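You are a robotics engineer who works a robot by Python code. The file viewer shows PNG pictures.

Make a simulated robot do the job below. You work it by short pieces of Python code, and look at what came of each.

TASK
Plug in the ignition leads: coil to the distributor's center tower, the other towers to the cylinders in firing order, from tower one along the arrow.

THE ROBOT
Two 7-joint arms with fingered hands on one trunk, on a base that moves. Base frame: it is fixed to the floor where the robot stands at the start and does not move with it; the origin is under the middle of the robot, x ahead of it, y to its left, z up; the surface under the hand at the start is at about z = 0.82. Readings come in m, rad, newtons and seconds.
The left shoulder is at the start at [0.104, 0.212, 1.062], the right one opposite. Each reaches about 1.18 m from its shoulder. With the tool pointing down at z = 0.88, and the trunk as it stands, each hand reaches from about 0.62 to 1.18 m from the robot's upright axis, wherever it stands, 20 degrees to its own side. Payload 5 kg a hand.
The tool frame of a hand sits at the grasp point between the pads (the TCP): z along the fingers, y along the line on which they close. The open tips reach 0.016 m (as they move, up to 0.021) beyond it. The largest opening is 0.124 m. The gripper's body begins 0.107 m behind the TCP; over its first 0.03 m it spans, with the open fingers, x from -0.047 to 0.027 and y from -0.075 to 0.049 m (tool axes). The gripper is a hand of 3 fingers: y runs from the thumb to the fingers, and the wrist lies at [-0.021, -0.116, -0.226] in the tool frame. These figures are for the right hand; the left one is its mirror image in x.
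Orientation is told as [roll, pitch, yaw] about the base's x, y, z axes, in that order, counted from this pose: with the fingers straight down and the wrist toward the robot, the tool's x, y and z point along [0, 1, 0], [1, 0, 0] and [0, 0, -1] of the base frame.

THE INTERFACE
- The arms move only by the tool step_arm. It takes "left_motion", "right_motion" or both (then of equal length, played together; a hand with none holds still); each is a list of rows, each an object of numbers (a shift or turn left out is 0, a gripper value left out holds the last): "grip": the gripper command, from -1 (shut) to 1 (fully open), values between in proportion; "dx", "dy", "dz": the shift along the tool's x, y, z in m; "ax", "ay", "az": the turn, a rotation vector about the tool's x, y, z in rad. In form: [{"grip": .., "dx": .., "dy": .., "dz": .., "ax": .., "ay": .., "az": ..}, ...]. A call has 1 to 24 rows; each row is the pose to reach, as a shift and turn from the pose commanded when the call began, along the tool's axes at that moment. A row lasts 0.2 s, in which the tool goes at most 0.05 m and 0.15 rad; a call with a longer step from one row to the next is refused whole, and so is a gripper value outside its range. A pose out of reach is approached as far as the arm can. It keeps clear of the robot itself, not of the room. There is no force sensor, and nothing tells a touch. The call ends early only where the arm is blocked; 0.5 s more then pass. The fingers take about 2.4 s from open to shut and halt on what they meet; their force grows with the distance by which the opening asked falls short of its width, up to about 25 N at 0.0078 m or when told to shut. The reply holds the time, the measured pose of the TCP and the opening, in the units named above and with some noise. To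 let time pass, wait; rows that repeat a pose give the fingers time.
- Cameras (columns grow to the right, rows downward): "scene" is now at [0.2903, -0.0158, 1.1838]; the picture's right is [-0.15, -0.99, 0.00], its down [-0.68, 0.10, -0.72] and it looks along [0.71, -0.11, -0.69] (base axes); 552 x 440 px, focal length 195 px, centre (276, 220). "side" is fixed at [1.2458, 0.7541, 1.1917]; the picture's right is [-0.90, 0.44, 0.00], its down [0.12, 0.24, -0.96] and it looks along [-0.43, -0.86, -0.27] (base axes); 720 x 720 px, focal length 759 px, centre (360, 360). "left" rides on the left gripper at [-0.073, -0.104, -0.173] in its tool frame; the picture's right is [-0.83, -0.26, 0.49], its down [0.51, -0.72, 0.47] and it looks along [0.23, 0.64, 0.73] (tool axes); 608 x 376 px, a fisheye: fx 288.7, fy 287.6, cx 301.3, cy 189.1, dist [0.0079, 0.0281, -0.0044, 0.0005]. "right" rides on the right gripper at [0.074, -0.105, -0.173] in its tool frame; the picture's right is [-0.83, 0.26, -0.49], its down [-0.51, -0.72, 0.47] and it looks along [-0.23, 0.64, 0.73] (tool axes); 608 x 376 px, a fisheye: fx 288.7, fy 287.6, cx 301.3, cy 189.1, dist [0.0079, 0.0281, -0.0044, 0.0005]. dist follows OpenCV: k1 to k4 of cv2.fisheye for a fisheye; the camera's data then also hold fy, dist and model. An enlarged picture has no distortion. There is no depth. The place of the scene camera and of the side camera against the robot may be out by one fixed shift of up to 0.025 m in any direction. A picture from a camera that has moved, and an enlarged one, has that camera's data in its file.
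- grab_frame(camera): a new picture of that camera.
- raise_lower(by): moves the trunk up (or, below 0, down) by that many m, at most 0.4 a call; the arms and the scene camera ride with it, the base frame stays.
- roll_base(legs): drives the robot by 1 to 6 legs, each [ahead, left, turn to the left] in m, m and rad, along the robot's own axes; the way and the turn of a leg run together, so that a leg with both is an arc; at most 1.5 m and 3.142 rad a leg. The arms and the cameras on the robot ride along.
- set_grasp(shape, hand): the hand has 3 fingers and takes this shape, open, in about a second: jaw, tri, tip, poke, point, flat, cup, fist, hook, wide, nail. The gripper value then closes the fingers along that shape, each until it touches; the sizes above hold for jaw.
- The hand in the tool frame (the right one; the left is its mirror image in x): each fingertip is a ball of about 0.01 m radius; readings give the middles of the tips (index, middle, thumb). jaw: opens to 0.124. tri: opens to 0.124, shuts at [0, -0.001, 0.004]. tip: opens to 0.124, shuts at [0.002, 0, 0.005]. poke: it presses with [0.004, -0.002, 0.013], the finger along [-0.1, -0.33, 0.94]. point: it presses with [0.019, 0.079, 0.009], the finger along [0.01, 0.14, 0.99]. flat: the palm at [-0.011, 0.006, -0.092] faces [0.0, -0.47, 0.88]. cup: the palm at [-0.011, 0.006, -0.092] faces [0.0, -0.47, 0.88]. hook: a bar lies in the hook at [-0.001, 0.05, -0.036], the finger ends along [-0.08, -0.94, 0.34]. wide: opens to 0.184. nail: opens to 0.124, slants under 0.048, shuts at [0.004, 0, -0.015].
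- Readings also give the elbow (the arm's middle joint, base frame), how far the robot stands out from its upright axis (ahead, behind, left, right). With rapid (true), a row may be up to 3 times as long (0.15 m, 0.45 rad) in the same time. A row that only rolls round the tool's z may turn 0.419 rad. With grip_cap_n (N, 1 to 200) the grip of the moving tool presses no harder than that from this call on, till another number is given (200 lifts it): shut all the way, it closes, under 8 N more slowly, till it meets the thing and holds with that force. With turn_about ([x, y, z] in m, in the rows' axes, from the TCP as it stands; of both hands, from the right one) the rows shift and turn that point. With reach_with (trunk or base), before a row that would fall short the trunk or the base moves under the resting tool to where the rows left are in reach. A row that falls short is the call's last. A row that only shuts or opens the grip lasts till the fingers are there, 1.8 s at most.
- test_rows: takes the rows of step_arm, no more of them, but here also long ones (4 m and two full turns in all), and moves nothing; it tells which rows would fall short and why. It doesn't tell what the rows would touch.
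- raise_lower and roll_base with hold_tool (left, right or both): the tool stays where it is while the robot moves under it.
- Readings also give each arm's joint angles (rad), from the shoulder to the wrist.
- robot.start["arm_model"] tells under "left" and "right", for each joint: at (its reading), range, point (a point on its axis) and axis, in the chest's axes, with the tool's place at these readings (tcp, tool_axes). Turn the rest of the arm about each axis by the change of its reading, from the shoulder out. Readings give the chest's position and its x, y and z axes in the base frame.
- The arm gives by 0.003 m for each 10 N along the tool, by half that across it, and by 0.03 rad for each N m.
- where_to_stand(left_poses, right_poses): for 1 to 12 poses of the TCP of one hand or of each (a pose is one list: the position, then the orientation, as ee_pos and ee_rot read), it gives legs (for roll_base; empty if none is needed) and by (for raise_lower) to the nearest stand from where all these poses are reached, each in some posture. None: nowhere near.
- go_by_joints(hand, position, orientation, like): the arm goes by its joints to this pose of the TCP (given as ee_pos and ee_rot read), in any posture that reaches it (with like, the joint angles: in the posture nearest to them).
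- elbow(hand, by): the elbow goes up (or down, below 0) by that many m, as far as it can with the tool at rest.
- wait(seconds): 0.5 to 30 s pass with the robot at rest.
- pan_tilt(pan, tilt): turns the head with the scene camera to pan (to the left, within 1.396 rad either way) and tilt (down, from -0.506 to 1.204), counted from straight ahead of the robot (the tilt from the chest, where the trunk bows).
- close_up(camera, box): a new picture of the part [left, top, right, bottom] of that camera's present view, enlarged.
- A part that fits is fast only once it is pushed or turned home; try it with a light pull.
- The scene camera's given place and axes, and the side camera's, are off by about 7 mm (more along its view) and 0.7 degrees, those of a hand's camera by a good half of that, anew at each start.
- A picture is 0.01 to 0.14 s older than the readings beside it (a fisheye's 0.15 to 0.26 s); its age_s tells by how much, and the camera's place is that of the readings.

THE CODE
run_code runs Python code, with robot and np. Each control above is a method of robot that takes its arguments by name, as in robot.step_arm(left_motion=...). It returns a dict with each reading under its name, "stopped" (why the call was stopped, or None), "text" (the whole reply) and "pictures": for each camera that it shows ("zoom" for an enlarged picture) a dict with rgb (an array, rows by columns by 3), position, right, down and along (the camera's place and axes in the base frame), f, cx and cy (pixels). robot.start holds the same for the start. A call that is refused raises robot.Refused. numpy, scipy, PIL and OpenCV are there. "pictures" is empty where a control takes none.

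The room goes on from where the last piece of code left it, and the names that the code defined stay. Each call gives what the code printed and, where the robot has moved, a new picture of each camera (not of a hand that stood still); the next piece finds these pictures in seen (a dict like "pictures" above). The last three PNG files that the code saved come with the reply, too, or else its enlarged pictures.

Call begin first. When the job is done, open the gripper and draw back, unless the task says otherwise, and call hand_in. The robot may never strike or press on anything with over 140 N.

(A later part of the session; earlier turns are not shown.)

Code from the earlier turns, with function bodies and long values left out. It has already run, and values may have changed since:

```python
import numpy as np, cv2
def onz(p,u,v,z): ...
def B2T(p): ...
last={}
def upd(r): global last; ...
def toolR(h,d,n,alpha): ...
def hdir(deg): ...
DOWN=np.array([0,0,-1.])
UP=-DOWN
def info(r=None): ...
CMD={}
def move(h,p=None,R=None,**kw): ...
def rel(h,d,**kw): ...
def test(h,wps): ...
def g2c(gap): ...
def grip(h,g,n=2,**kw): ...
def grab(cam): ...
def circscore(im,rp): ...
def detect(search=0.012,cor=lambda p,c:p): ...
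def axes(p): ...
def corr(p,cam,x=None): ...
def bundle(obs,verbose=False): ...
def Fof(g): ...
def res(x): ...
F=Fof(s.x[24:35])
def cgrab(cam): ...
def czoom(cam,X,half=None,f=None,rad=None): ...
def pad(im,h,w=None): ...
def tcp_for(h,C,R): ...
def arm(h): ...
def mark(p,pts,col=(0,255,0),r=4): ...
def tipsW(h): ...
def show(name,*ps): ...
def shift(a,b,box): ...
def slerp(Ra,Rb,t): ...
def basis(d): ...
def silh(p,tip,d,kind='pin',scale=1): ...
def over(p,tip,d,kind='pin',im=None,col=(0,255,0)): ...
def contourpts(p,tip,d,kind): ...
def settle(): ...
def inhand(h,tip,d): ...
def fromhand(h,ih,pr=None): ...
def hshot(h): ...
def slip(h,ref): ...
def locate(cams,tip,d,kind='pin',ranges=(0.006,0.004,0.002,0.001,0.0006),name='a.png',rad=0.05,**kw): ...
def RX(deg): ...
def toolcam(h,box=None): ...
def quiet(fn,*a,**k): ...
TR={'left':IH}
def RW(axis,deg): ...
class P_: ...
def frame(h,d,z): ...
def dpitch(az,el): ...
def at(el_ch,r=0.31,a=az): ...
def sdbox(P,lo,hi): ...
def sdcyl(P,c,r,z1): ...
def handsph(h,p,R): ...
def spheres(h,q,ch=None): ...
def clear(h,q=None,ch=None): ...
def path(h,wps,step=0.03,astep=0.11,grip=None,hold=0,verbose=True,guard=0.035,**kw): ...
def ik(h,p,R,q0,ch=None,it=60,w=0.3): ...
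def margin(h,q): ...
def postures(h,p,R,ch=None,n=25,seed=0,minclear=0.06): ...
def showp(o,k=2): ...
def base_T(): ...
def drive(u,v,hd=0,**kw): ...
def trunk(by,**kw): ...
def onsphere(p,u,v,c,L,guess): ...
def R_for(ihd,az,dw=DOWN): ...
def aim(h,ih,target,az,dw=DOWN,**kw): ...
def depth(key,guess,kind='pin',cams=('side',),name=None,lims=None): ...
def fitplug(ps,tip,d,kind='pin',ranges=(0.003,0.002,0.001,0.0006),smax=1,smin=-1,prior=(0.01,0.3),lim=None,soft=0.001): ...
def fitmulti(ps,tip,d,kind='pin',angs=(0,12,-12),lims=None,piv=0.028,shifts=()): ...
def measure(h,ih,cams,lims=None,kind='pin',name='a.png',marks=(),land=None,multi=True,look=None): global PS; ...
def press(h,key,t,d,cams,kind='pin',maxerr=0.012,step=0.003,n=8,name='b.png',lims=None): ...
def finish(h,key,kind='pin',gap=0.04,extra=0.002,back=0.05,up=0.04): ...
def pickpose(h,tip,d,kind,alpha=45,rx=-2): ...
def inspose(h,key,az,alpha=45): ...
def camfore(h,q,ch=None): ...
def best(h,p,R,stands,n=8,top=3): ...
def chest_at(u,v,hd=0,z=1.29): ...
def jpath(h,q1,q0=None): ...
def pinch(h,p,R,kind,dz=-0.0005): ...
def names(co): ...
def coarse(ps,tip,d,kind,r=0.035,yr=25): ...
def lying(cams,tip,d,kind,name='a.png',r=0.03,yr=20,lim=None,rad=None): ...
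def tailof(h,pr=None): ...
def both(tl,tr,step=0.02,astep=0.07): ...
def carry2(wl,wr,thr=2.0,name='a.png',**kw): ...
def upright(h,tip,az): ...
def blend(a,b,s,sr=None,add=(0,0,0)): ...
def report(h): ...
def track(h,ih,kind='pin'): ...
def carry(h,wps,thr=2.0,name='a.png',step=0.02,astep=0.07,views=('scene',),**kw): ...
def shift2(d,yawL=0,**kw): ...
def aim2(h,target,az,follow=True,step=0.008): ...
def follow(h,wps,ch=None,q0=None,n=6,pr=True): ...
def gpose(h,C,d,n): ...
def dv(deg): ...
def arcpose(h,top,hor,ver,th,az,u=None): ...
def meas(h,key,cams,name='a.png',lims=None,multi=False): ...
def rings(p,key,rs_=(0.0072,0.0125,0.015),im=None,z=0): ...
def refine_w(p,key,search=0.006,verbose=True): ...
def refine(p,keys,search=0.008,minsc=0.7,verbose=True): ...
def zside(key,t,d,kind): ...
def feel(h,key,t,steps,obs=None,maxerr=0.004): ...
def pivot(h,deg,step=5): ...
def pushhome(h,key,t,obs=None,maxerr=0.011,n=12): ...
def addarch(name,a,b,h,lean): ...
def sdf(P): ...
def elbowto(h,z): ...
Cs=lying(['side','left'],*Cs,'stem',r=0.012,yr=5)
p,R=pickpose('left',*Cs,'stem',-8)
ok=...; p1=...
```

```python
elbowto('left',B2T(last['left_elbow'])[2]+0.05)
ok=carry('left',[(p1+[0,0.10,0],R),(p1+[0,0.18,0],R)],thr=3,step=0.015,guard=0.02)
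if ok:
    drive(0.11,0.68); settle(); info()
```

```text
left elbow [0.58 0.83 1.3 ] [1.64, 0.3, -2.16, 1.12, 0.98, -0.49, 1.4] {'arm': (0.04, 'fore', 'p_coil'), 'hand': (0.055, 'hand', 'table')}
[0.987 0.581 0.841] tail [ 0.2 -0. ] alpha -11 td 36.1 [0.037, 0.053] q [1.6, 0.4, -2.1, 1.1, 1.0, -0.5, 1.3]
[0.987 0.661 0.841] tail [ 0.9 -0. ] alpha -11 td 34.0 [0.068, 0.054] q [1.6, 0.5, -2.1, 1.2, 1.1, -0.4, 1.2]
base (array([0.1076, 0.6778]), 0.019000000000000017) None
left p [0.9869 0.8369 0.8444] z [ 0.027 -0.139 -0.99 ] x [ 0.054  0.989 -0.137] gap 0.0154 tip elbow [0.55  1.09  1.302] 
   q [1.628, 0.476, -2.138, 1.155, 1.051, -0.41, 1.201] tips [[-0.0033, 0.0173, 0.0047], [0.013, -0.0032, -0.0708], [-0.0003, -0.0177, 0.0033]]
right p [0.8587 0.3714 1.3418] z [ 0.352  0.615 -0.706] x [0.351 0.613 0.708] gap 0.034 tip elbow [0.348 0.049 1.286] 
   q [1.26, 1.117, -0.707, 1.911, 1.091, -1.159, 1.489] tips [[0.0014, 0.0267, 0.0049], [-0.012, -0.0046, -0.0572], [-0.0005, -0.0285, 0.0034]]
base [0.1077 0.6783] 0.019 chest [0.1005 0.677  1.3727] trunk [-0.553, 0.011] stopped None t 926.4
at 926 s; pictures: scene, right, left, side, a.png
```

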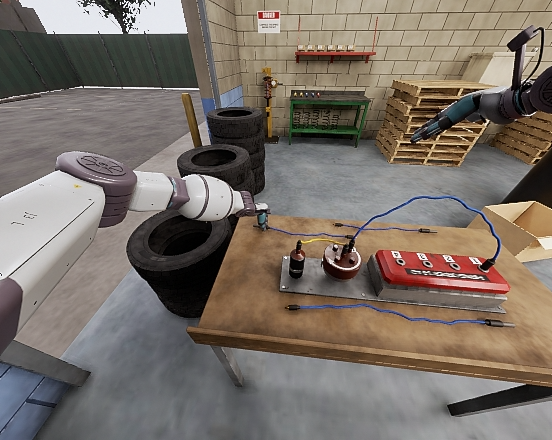

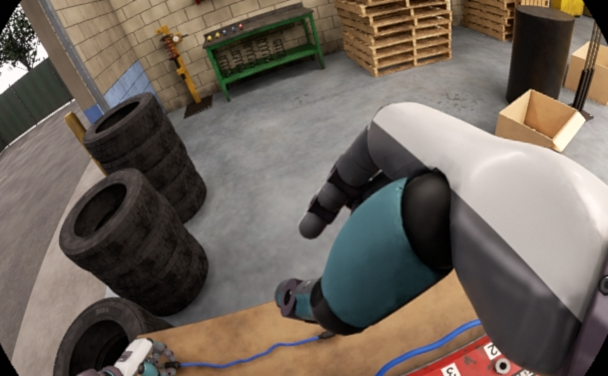

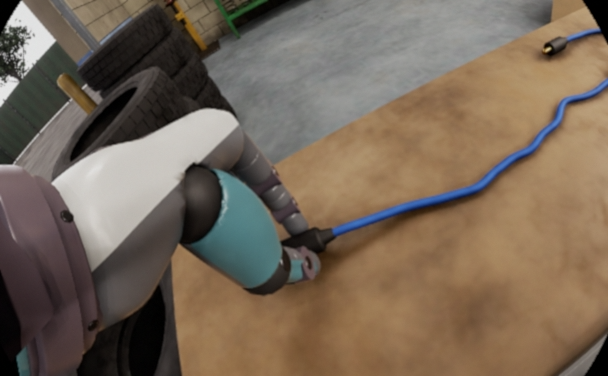

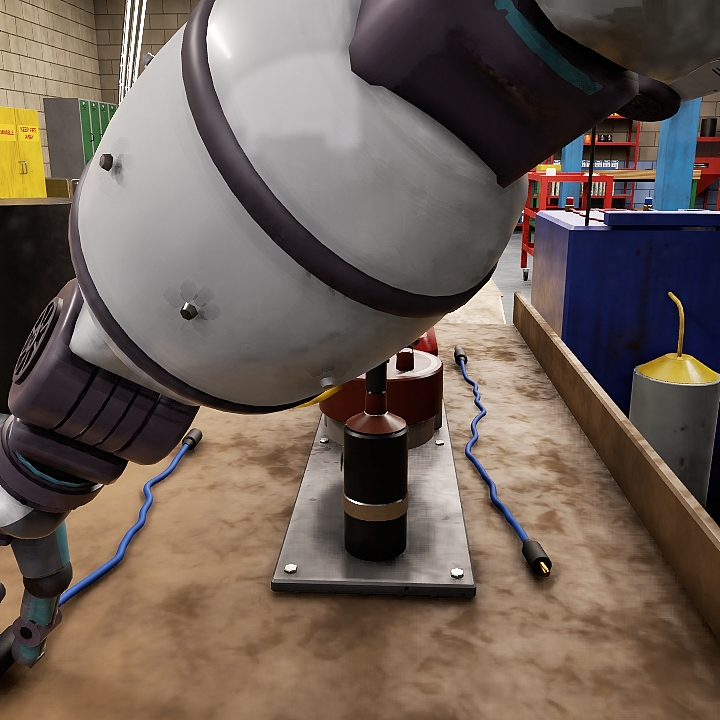

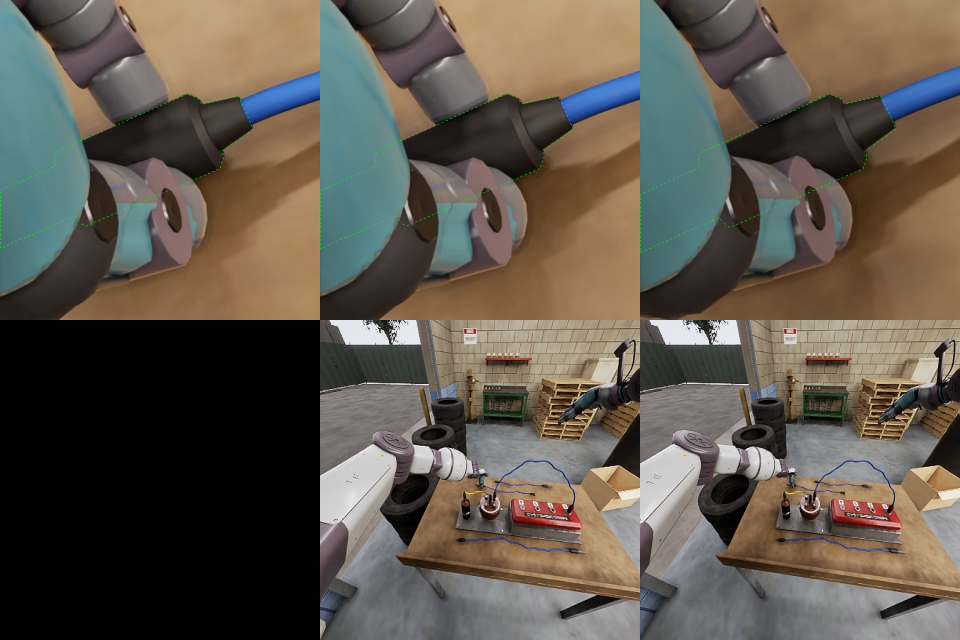

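```python
sc=cgrab('scene'); print('wall foot',onz(sc,88,374,0).round(2),onz(sc,25,438,0).round(2))
g=fromhand('left',TR['left'])
rel('left',[0,0,-0.006],step=0.004,verbose=False); settle(); grip('left',g2c(0.036),grip_cap_n=12)
rel('left',[0,0,0.06],step=0.015); settle()
Cs=lying(['left','scene'],g[0],g[1],'stem',r=0.015,yr=10,name='b.png')
p,R=pickpose('left',*Cs,'stem',45); print(Cs)
follow('left',[(p+[0,0,0.07],R),(p,R)])
ok=move('left',p+[0,0,0.08],R); elbowto('left',1.33)
ok=ok and move('left',p+[0,0,0.035],R,step=0.015); settle()
Cs=lying(['left','side'],*Cs,'stem',r=0.01,yr=5); info()
```

```text
wall foot [0.43 1.88 0.  ] [0.16 1.98 0.  ]
gap 0.0368 tips [[-0.0012, 0.0287, 0.0051], [0.0116, -0.004, -0.0577], [0.0, -0.0289, 0.004]] None
left at [0.9866 0.8368 0.896 ] err mm [-1.2  1.5 -2.2] gap 0.0364 q [1.7, 0.51, -2.13, 1.24, 1.09, -0.47, 1.17] {'arm': (0.228, 'fore', 'p_coil'), 'hand': (0.107, 'hand', 'table')}
fit tip [0.9833 0.8968 0.8251] d [-0.028  0.997 -0.07 ] off [1.5 0.2] n 372 inl 0.33
(array([0.9833, 0.8968, 0.8251]), array([-0.0277,  0.9972, -0.0701]))
   [0.99 0.83 0.91] [ 1.73  0.1  -2.37  1.07  0.92 -1.19  1.15] e 0.0000 elb [0.6  0.92 1.34] [0.079, 0.049]
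   [0.99 0.83 0.84] [ 1.61  0.05 -2.39  0.92  0.89 -1.14  1.16] e 0.0000 elb [0.59 0.89 1.28] [0.029, 0.031]
left at [0.9843 0.8341 0.9151] err mm [-1.6  1.4 -0.2] gap 0.0364 q [1.65, 0.19, -2.12, 1.09, 0.73, -1.31, 1.04] {'arm': (0.083, 'fore', 'p_coil'), 'hand': (0.054, 'cam', 'yellow')}
left elbow [0.59 0.94 1.33] [1.69, 0.15, -2.23, 1.09, 0.81, -1.26, 1.09] {'arm': (0.083, 'fore', 'p_coil'), 'hand': (0.052, 'cam', 'yellow')}
left at [0.9853 0.8343 0.8693] err mm [-0.7  1.6 -1. ] gap 0.0364 q [1.54, 0.17, -2.05, 1.0, 0.64, -1.29, 1.02] {'arm': (0.047, 'fore', 'p_coil'), 'hand': (0.041, 'cam', 'yellow')}
fit tip [0.9919 0.897  0.8311] d [ 0.092  0.996 -0.008] off [-0.  -0.1] n 263 inl 0.95
left p [0.9854 0.8343 0.8694] z [ 0.016  0.708 -0.706] x [-0.019  0.707  0.707] gap 0.0364 tip elbow [0.581 0.949 1.262] 
   q [1.545, 0.175, -2.054, 1.005, 0.637, -1.293, 1.025] tips [[-0.0012, 0.0287, 0.0051], [0.0125, -0.0038, -0.0574], [0.0, -0.0289, 0.004]]
right p [0.8572 0.3719 1.3411] z [ 0.352  0.615 -0.706] x [0.351 0.613 0.708] gap 0.034 tip elbow [0.348 0.049 1.286] 
   q [1.26, 1.117, -0.707, 1.911, 1.091, -1.159, 1.489] tips [[0.0014, 0.0267, 0.0049], [-0.012, -0.0046, -0.0572], [-0.0005, -0.0285, 0.0034]]
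base [0.1077 0.6783] 0.019 chest [0.1001 0.6781 1.3727] trunk [-0.553, 0.011] stopped None t 937.1
at 937 s; pictures: scene, left, side, b.png, a.png
```

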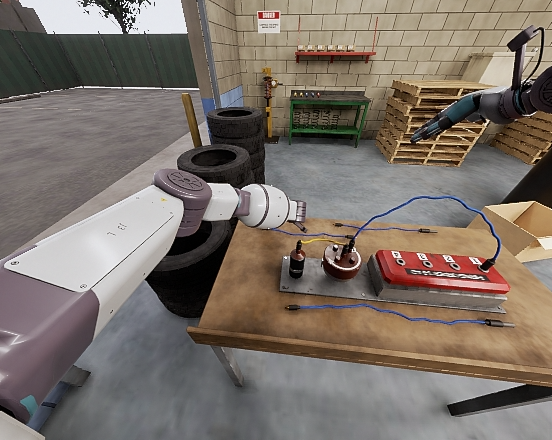

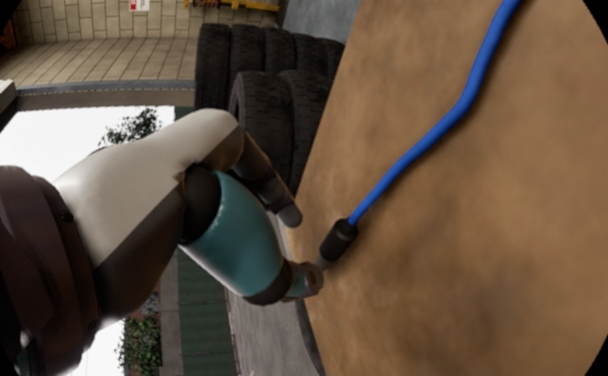

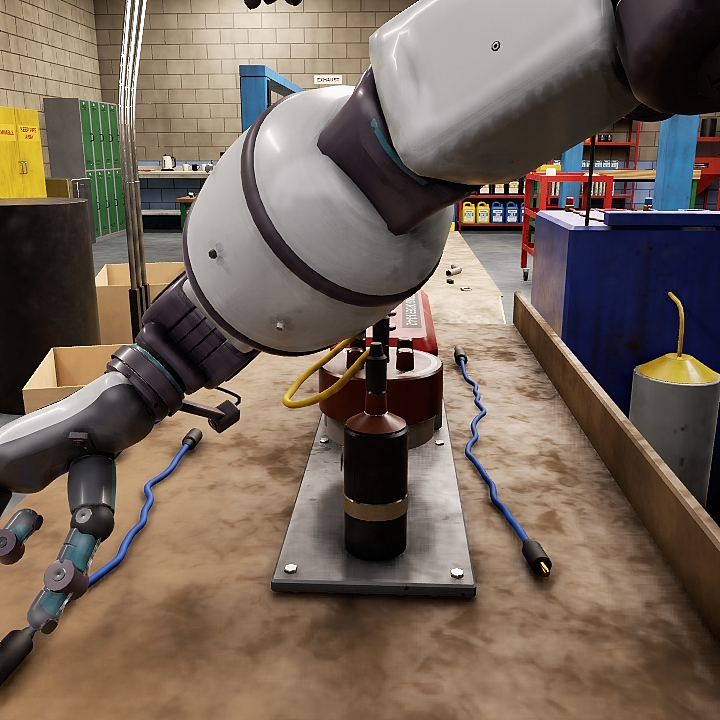

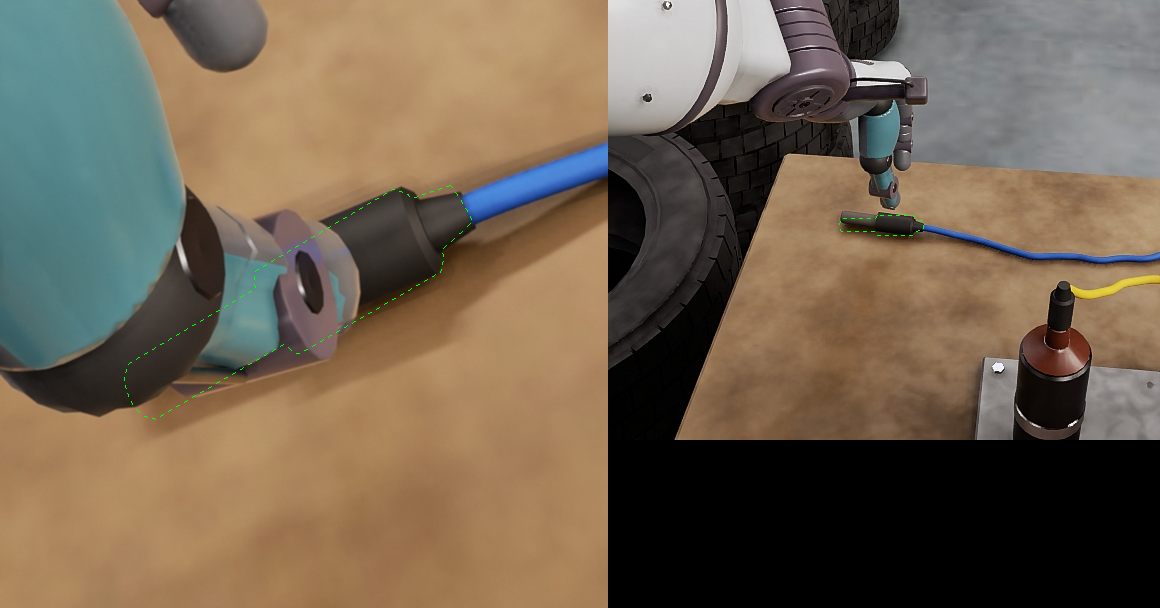

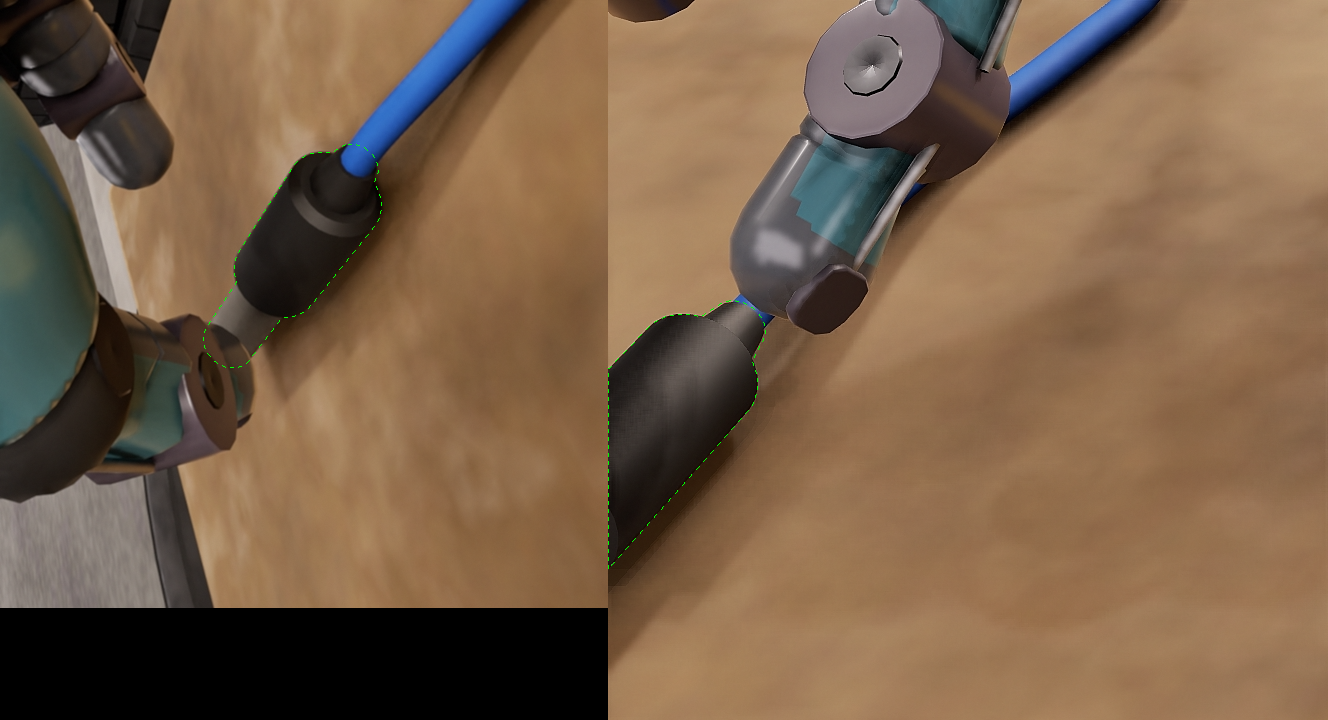

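```python
p,R=pickpose('left',*Cs,'stem',45)
move('left',p+[0,0,0.025],R,step=0.01); elbowto('left',1.33)
ok=pinch('left',p,R,'stem',dz=-0.001); print(clear('left'))
ih=inhand('left',*Cs)
rel('left',[0,0,0.02],step=0.006,guard=0.01); grip('left',-1,n=2,grip_cap_n=22); settle()
t,d=measure('left',ih,['side','left'],lims=[None,(0.055,1)],kind='stem',multi=False)
TR['left']=inhand('left',t,d); report('left')
```

```text
left at [0.9876 0.8332 0.8599] err mm [ 0.8  0.2 -0.4] gap 0.0364 q [1.55, 0.21, -2.08, 1.07, 0.58, -1.22, 1.01] {'arm': (0.049, 'fore', 'p_coil'), 'hand': (0.04, 'cam', 'yellow')}
left elbow [0.59 0.9  1.33] [1.72, 0.07, -2.49, 1.07, 0.88, -1.06, 1.21] {'arm': (0.052, 'fore', 'p_coil'), 'hand': (0.04, 'cam', 'yellow')}
gap 0.0252 tips [[-0.0007, 0.0241, 0.005], [0.0125, -0.0048, -0.0574], [-0.0004, -0.0244, 0.0038]] None
left at [0.9865 0.834  0.8339] err mm [-0.4  0.9 -0.4] gap 0.0253 q [1.65, 0.08, -2.42, 1.02, 0.81, -1.07, 1.18] {'arm': (0.037, 'fore', 'p_coil'), 'hand': (0.031, 'hand', 'table')}
gap 0.0149 tips [[-0.0016, 0.0188, 0.0054], [0.0129, -0.0046, -0.0611], [0.0001, -0.0169, 0.0031]] None
tip dist 0.037 err [0.1 0.1 1. ]
{'arm': (0.036, 'fore', 'p_coil'), 'hand': (0.031, 'hand', 'table')}
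left at [0.9853 0.833  0.8529] err mm [-1.5 -0.1 -1.4] gap 0.0168 q [1.62, 0.14, -2.28, 1.05, 0.72, -1.14, 1.11] {'arm': (0.047, 'fore', 'p_coil'), 'hand': (0.041, 'hand', 'yellow')}
gap 0.015 tips [[-0.0016, 0.0176, 0.0059], [0.0131, -0.0029, -0.0703], [-0.0003, -0.0171, 0.004]] None
multi fit tip [0.993  0.897  0.8492] d [ 0.107  0.994 -0.005] off [1.1 0.6] n 135 inl 0.85
left alpha 45.3 side -0.6  s 61.5 mm  outward offset 0.6 mm  td 34.8
at 949 s; pictures: scene, left, side, a.png
```

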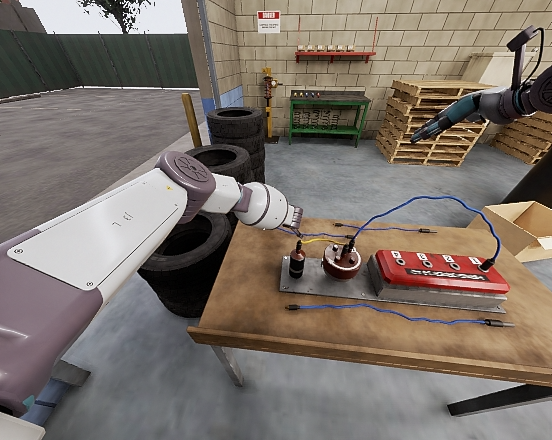

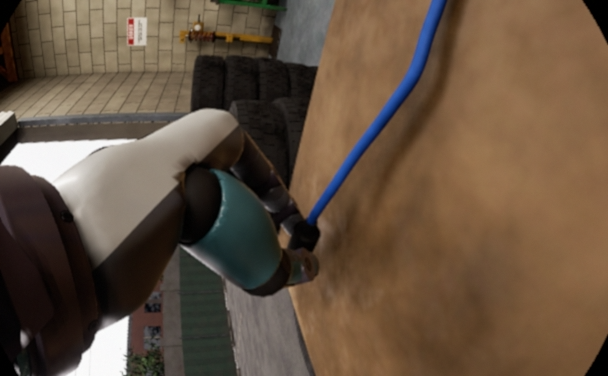

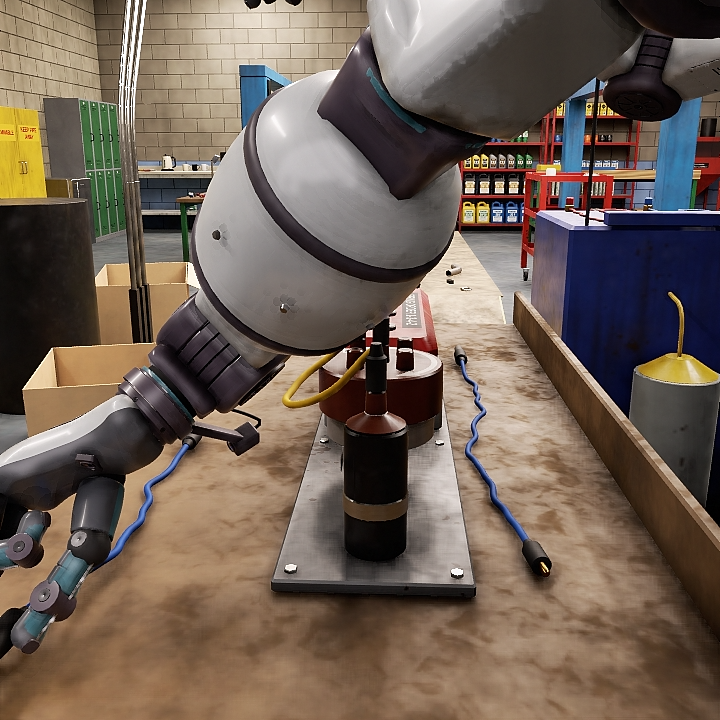

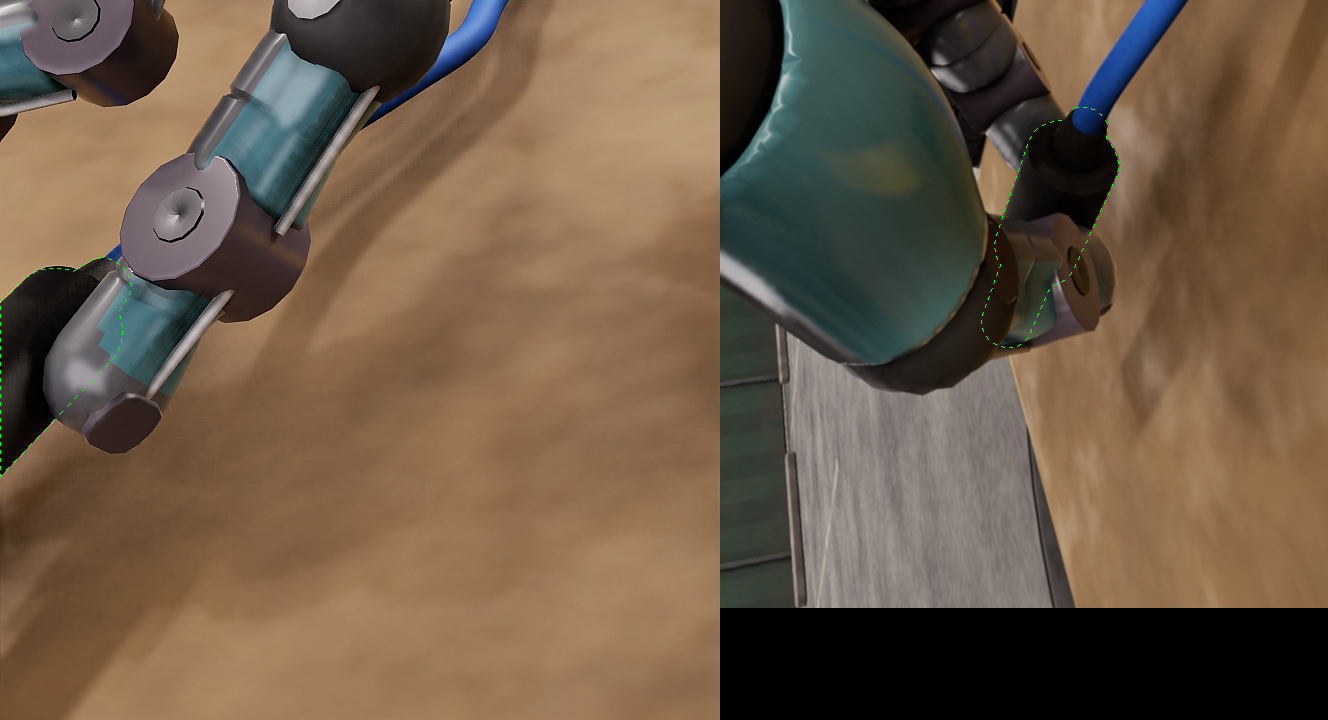

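```python
def hang(h,C,pitch,az):
    a=np.radians(pitch); return gpose(h,C,np.cos(a)*hdir(az)+np.sin(a)*UP,np.sin(a)*hdir(az)-np.cos(a)*UP)
wl=[hang('left',*a) for a in [([0.99,0.85,0.94],10,84),([0.99,0.86,1.04],23,78),([0.99,0.85,1.14],36,68),([0.99,0.84,1.23],48,55),([0.99,0.83,1.31],57,38),([0.98,0.82,1.39],62,18),([0.96,0.80,1.48],64,0)]]
follow('left',wl); print(test('left',wl))
```

```text
[0.99 0.85 0.94] [ 1.74  0.13 -2.31  1.12  0.77 -1.28  0.98] e 0.0000 elb [0.59 0.93 1.35] [0.084, 0.05]
   [0.99 0.86 1.04] [ 1.89  0.14 -2.39  1.28  0.71 -1.38  0.89] e 0.0000 elb [0.59 0.94 1.42] [0.12, 0.077]
   [0.99 0.85 1.14] [ 2.04  0.13 -2.47  1.46  0.58 -1.42  0.83] e 0.0000 elb [0.58 0.94 1.49] [0.16, 0.091]
   [0.99 0.84 1.23] [ 2.2   0.16 -2.57  1.64  0.36 -1.39  0.82] e 0.0000 elb [0.56 0.95 1.55] [0.206, 0.137]
   [0.99 0.83 1.31] [ 2.29  0.3  -2.57  1.78 -0.03 -1.28  0.8 ] e 0.0002 elb [0.52 1.02 1.59] [0.266, 0.208]
   [0.98 0.82 1.39] [ 2.4   0.49 -2.57  1.85 -0.48 -1.03  0.93] e 0.0001 elb [0.47 1.1  1.61] [0.353, 0.296]
   [0.95 0.8  1.48] [ 2.49  0.64 -2.51  1.82 -0.93 -0.75  1.25] e 0.0000 elb [0.42 1.16 1.62] [0.446, 0.383]
every row is in reach
left fingertips at the last pose, as now bent (base frame): [[1.221, 0.209, 1.479], [1.164, 0.264, 1.469], [1.235, 0.241, 1.481]]
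at 949 s; pictures: scene, side
```

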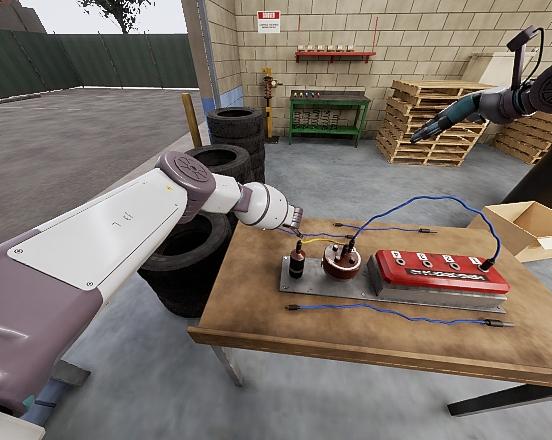

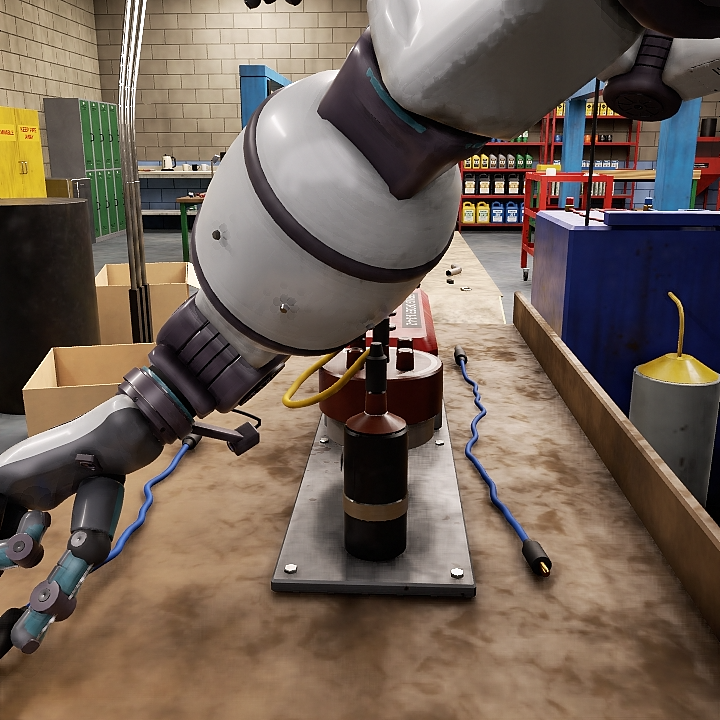

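```python
ok=carry('left',wl[:5],thr=4,step=0.015); info()
```

```text
[0.991 0.847 0.944] tail [ 0.3 -0.3] alpha 44 td 35.3 [0.081, 0.051] q [1.6, 0.2, -2.0, 1.1, 0.6, -1.4, 0.8]
[0.99  0.856 1.044] tail [ 0.4 -0.2] alpha 44 td 35.3 [0.115, 0.076] q [1.7, 0.3, -2.1, 1.3, 0.5, -1.5, 0.7]
[0.989 0.845 1.143] tail [ 1.2 -0.1] alpha 43 td 35.3 [0.154, 0.09] q [1.9, 0.3, -2.2, 1.5, 0.4, -1.5, 0.6]
[0.988 0.835 1.232] tail [ 1.4 -0.1] alpha 43 td 34.8 [0.197, 0.136] q [2.0, 0.4, -2.2, 1.6, 0.1, -1.5, 0.5]
[0.986 0.826 1.311] tail [ 1.6 -0. ] alpha 43 td 34.8 [0.259, 0.207] q [2.1, 0.5, -2.2, 1.8, -0.2, -1.2, 0.4]
left p [0.9856 0.8263 1.3079] z [0.77  0.6   0.215] x [-0.161 -0.144  0.976] gap 0.0144 tip elbow [0.525 1.114 1.484] 
   q [2.056, 0.539, -2.185, 1.785, -0.18, -1.248, 0.44] tips [[-0.0018, 0.0171, 0.0047], [0.0133, -0.0033, -0.071], [-0.0012, -0.0177, 0.0033]]
right p [0.8583 0.3728 1.3421] z [ 0.352  0.615 -0.706] x [0.351 0.613 0.708] gap 0.034 tip elbow [0.349 0.048 1.289] 
   q [1.264, 1.117, -0.705, 1.913, 1.091, -1.159, 1.489] tips [[0.0014, 0.0267, 0.0049], [-0.012, -0.0046, -0.0572], [-0.0005, -0.0285, 0.0034]]
base [0.1077 0.6783] 0.019 chest [0.1013 0.6771 1.3716] trunk [-0.553, 0.011] stopped None t 969.1
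at 972 s; pictures: scene, left, side, a.png
```

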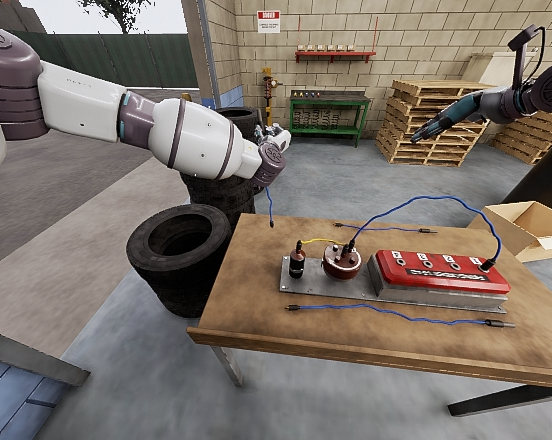

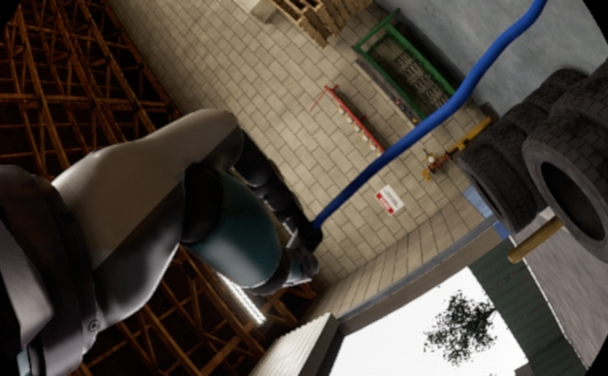

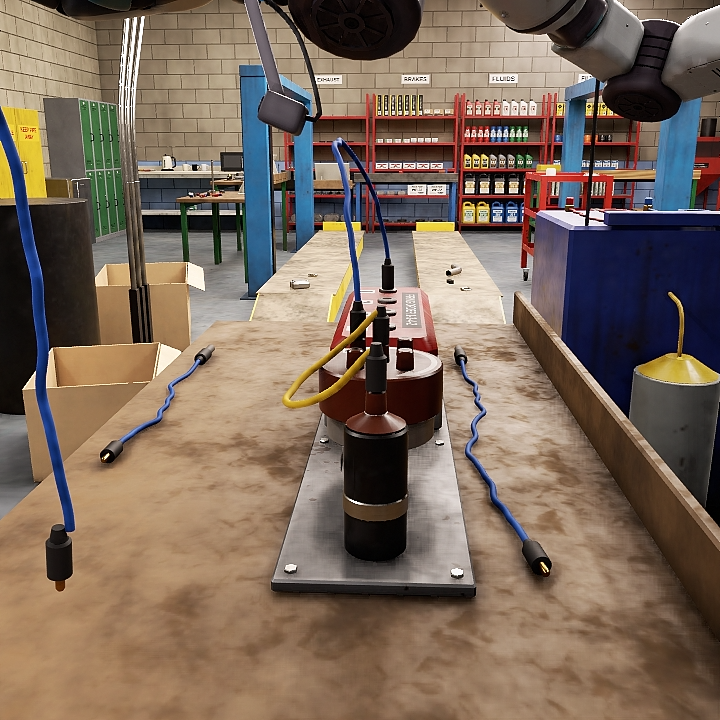

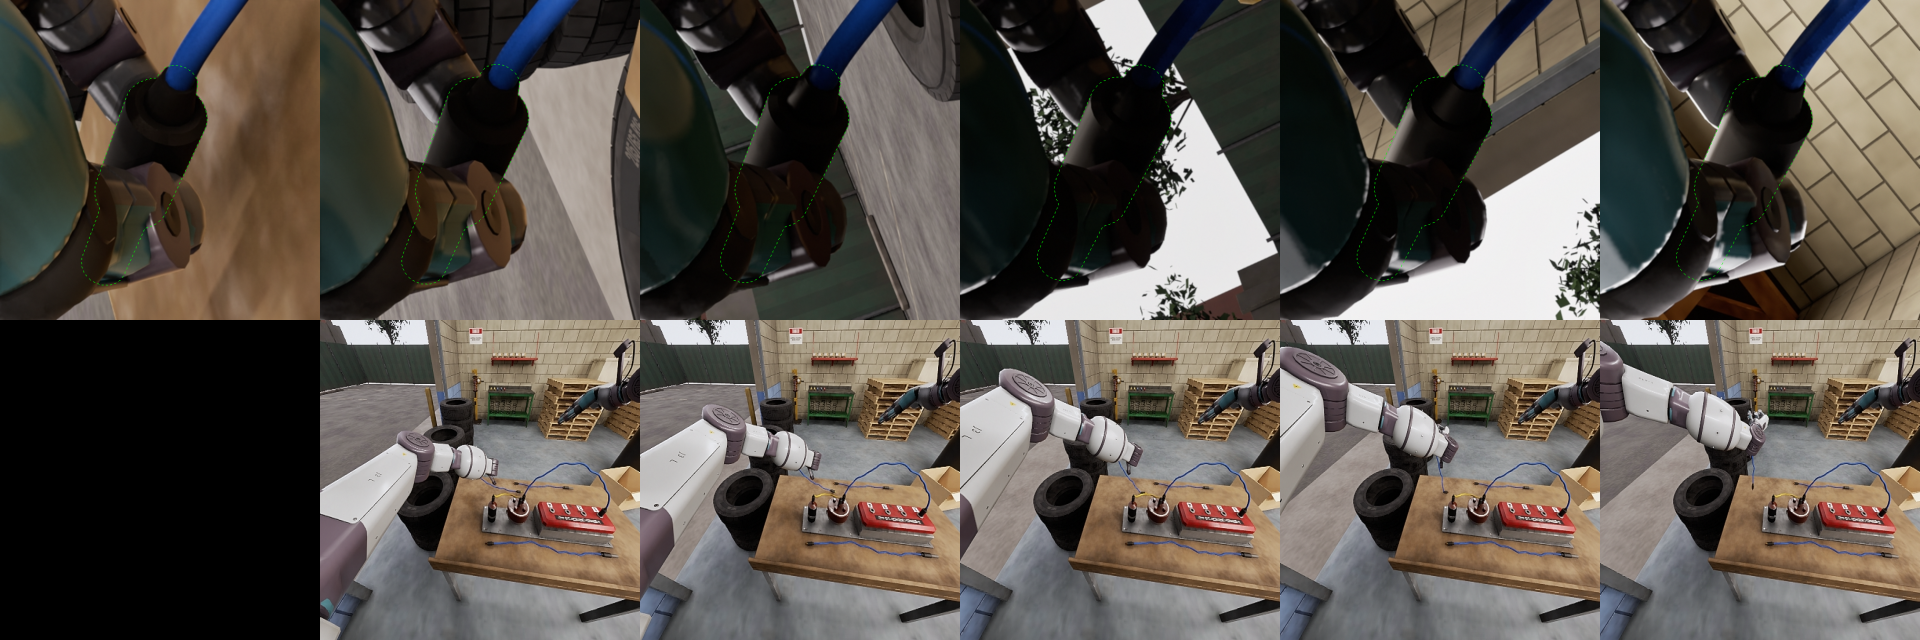

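```python
def armgap(ql,qr,ch=None):
    A=spheres('left',ql,ch); B=spheres('right',qr,ch)
    return min(np.linalg.norm(a[0]-b[0])-a[1]-b[1] for a in A for b in B)
ok=carry('left',[wl[5],hang('left',[0.95,0.80,1.47],64,5),hang('left',[0.94,0.78,1.54],65,0)],thr=4,step=0.015)
pR,RR=inspose('right','t2',70)
for st in [(-0.12,0.52),(-0.12,0.60),(-0.18,0.6)]:
    ch=chest_at(*st,0,1.372); print(st)
    qr,e=ik('right',pR,RR,[1.05,0.7,-0.85,1.6,1.0,-0.8,1.0],ch); print(' R',qr.round(2),round(e,4),clear('right',qr,ch))
    for az in(10,-10,-30):
        ql,e=ik('left',*hang('left',F['t2']+hdir(az)*0.055+[0,0,0.42],65,az),[1.5,0.5,-1.3,1.8,-0.2,-1,0.2],ch); print(' L',az,ql.round(2),round(e,4),clear('left',ql,ch),'gap',armgap(ql,qr,ch).round(3))
info()
```

```text
[0.975 0.817 1.39 ] tail [-1.4  0. ] alpha 43 td 34.1 [0.348, 0.295] q [2.1, 0.7, -2.1, 1.9, -0.5, -0.9, 0.5]
[0.945 0.799 1.472] tail [-2.3  1.4] alpha 43 td 34.6 [0.432, 0.368] q [2.2, 0.8, -2.0, 1.9, -0.6, -0.6, 0.7]
[0.934 0.78  1.542] tail [-2.3  1.8] alpha 43 td 34.0 [0.484, 0.42] q [2.2, 0.8, -2.0, 1.9, -0.6, -0.4, 0.7]
(-0.12, 0.52)
 R [ 0.91  0.56 -0.84  1.64  0.52 -0.87  1.48] 0.0 {'arm': (0.139, 'fore', 'lip'), 'hand': (0.027, 'hand', 'p_t1')}
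 L 10 [ 1.59  0.57 -1.42  1.75 -0.42 -0.68  0.04] 0.0 {'arm': (0.335, 'fore', 'p_coil'), 'hand': (0.209, 'hand', 'arch1')} gap 0.106
 L -10 [ 1.46  0.6  -1.22  1.67 -0.62 -0.16  0.21] 0.0001 {'arm': (0.312, 'fore', 'p_coil'), 'hand': (0.216, 'hand', 'arch1')} gap 0.137
 L -30 [ 1.28  0.49 -0.88  1.49 -0.68  0.43  0.2 ] 0.0 {'arm': (0.255, 'upper', 'lip'), 'hand': (0.223, 'cam', 'arch1')} gap 0.159
(-0.12, 0.6)
 R [ 0.9   0.68 -0.82  1.64  0.66 -0.79  1.39] 0.0 {'arm': (0.149, 'fore', 'lip'), 'hand': (0.027, 'hand', 'p_t1')}
 L 10 [ 1.62  0.42 -1.45  1.67 -0.41 -0.76  0.02] 0.0 {'arm': (0.331, 'fore', 'p_coil'), 'hand': (0.209, 'hand', 'arch1')} gap 0.106
 L -10 [ 1.51  0.47 -1.3   1.61 -0.6  -0.26  0.19] 0.0 {'arm': (0.311, 'fore', 'p_coil'), 'hand': (0.216, 'hand', 'arch1')} gap 0.137
 L -30 [ 1.32  0.38 -0.95  1.45 -0.71  0.34  0.2 ] 0.0002 {'arm': (0.252, 'upper', 'lip'), 'hand': (0.223, 'cam', 'arch1')} gap 0.159
(-0.18, 0.6)
 R [ 0.98  0.6  -0.83  1.44  0.74 -0.75  1.27] 0.0 {'arm': (0.155, 'fore', 'lip'), 'hand': (0.027, 'hand', 'p_t1')}
 L 10 [ 1.61  0.36 -1.43  1.49 -0.47 -0.63  0.07] 0.0 {'arm': (0.339, 'fore', 'p_coil'), 'hand': (0.209, 'hand', 'arch1')} gap 0.106
 L -10 [ 1.47  0.38 -1.18  1.41 -0.7  -0.1   0.22] 0.0 {'arm': (0.313, 'fore', 'p_coil'), 'hand': (0.216, 'hand', 'arch1')} gap 0.137
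 L -30 [ 1.34  0.27 -0.86  1.22 -0.72  0.49  0.13] 0.0 {'arm': (0.276, 'upper', 'lip'), 'hand': (0.223, 'cam', 'arch1')} gap 0.159
left p [0.933  0.7813 1.5413] z [0.951 0.004 0.31 ] x [-0.31   0.008  0.951] gap 0.0138 tip elbow [0.423 1.228 1.523] 
   q [2.246, 0.841, -1.97, 1.868, -0.623, -0.44, 0.733] tips [[-0.0018, 0.0171, 0.0047], [0.0133, -0.0033, -0.071], [0.0, -0.0168, 0.0026]]
right p [0.8578 0.3718 1.3418] z [ 0.352  0.615 -0.706] x [0.351 0.613 0.708] gap 0.034 tip elbow [0.347 0.048 1.288] 
   q [1.262, 1.117, -0.707, 1.913, 1.091, -1.159, 1.489] tips [[0.0014, 0.0267, 0.0049], [-0.012, -0.0046, -0.0572], [-0.0005, -0.0285, 0.0034]]
base [0.1077 0.6783] 0.019 chest [0.1014 0.6766 1.3725] trunk [-0.553, 0.011] stopped None t 986.6
at 987 s; pictures: scene, left, side, a.png
```

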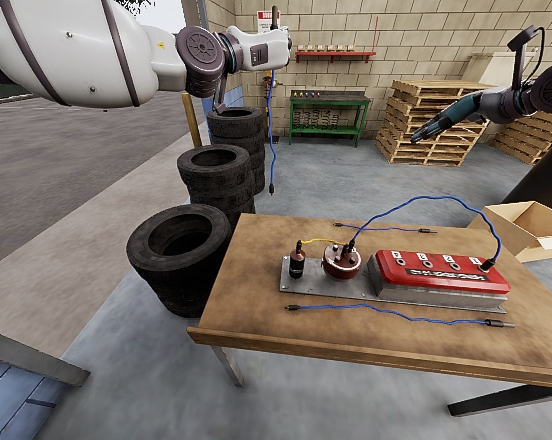

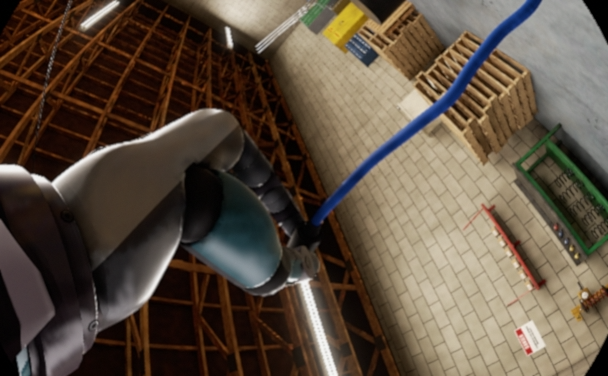

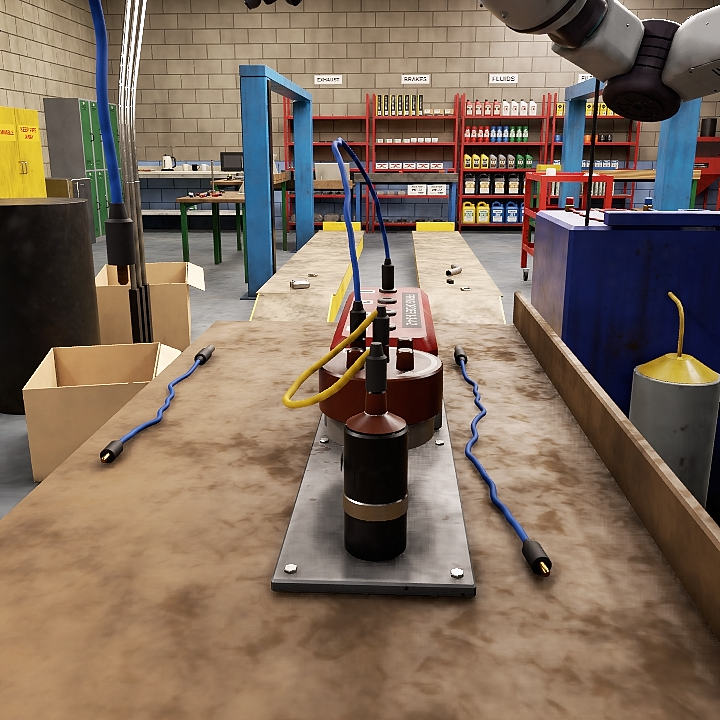

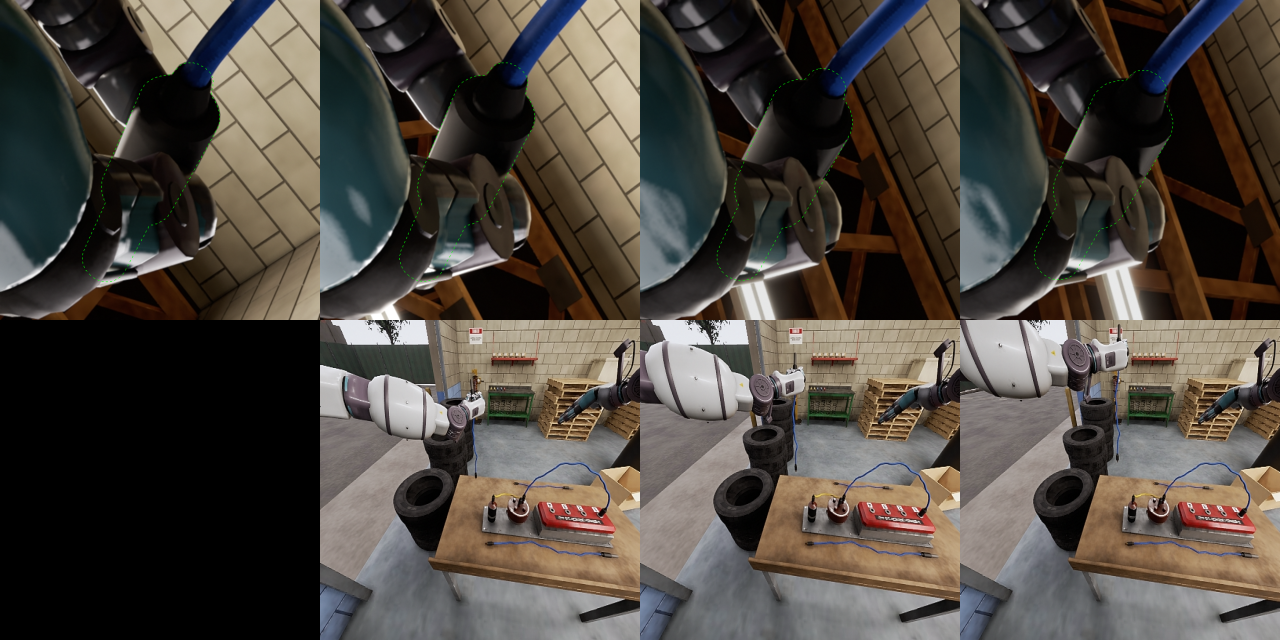

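```python
drive(-0.14,0.58); upd(robot.pan_tilt(pan=-0.1,tilt=0.55))
ok=carry('left',[hang('left',[0.70,0.52,1.54],65,0)],thr=4,step=0.012,name='b.png')
grip('right',g2c(0.046),grip_cap_n=12)
Rg=toolR('right',DOWN,hdir(70),45)
move('right',[0.60,0.30,1.25],Rg); move('right',[0.61,0.39,1.13],Rg); upd(robot.wait(seconds=12))
g=CMD['left'][0]+[-0.045,0,-0.455]
a_=czoom('side',g,rad=0.08); b_=czoom('scene',g,rad=0.08); c_=czoom('right',g,rad=0.08)
show('a.png',a_,b_,c_); info()
```

```text
base (array([-0.1417,  0.5797]), 0.01200000000000001) None
[0.695 0.519 1.542] tail [ 0.3 -0.9] alpha 42 td 34.1 [0.49, 0.368] q [2.2, 0.5, -2.0, 1.8, -0.4, -0.6, 0.7]
gap 0.0448 tips [[0.0002, 0.0322, 0.0054], [-0.012, -0.0039, -0.0566], [-0.0003, -0.0332, 0.0026]] None
right at [0.6007 0.3013 1.2472] err mm [ 0.7  1.3 -2.8] gap 0.0454 q [1.1, 1.13, -0.72, 1.92, 1.15, -0.95, 1.33] {'arm': (0.381, 'fore', 'arch1'), 'hand': (0.15, 'hand', 'arch1')}
right at [0.6121 0.3918 1.1286] err mm [ 2.1  1.8 -1.4] gap 0.0454 q [0.99, 0.98, -0.82, 1.93, 0.84, -0.88, 1.51] {'arm': (0.286, 'fore', 'lip'), 'hand': (0.121, 'hand', 'arch1')}
left p [0.6964 0.5176 1.5416] z [0.952 0.005 0.305] x [-0.305  0.045  0.951] gap 0.0135 tip elbow [0.253 1.008 1.564] 
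   q [2.246, 0.524, -1.984, 1.775, -0.429, -0.648, 0.668] tips [[-0.0018, 0.0171, 0.0047], [0.0133, -0.0033, -0.071], [0.0007, -0.017, 0.0032]]
right p [0.612  0.3918 1.1286] z [ 0.244  0.667 -0.704] x [0.243 0.661 0.71 ] gap 0.0454 tip elbow [ 0.105 -0.013  1.19 ] 
   q [0.988, 0.981, -0.822, 1.932, 0.836, -0.885, 1.506] tips [[0.0002, 0.0322, 0.0054], [-0.0124, -0.0045, -0.0566], [0.0002, -0.034, 0.0033]]
base [-0.1415  0.5797] 0.012 chest [-0.1474  0.5786  1.372 ] trunk [-0.552, 0.011] stopped None t 1017.4
at 1017 s; pictures: scene, right, left, side, b.png, a.png
```

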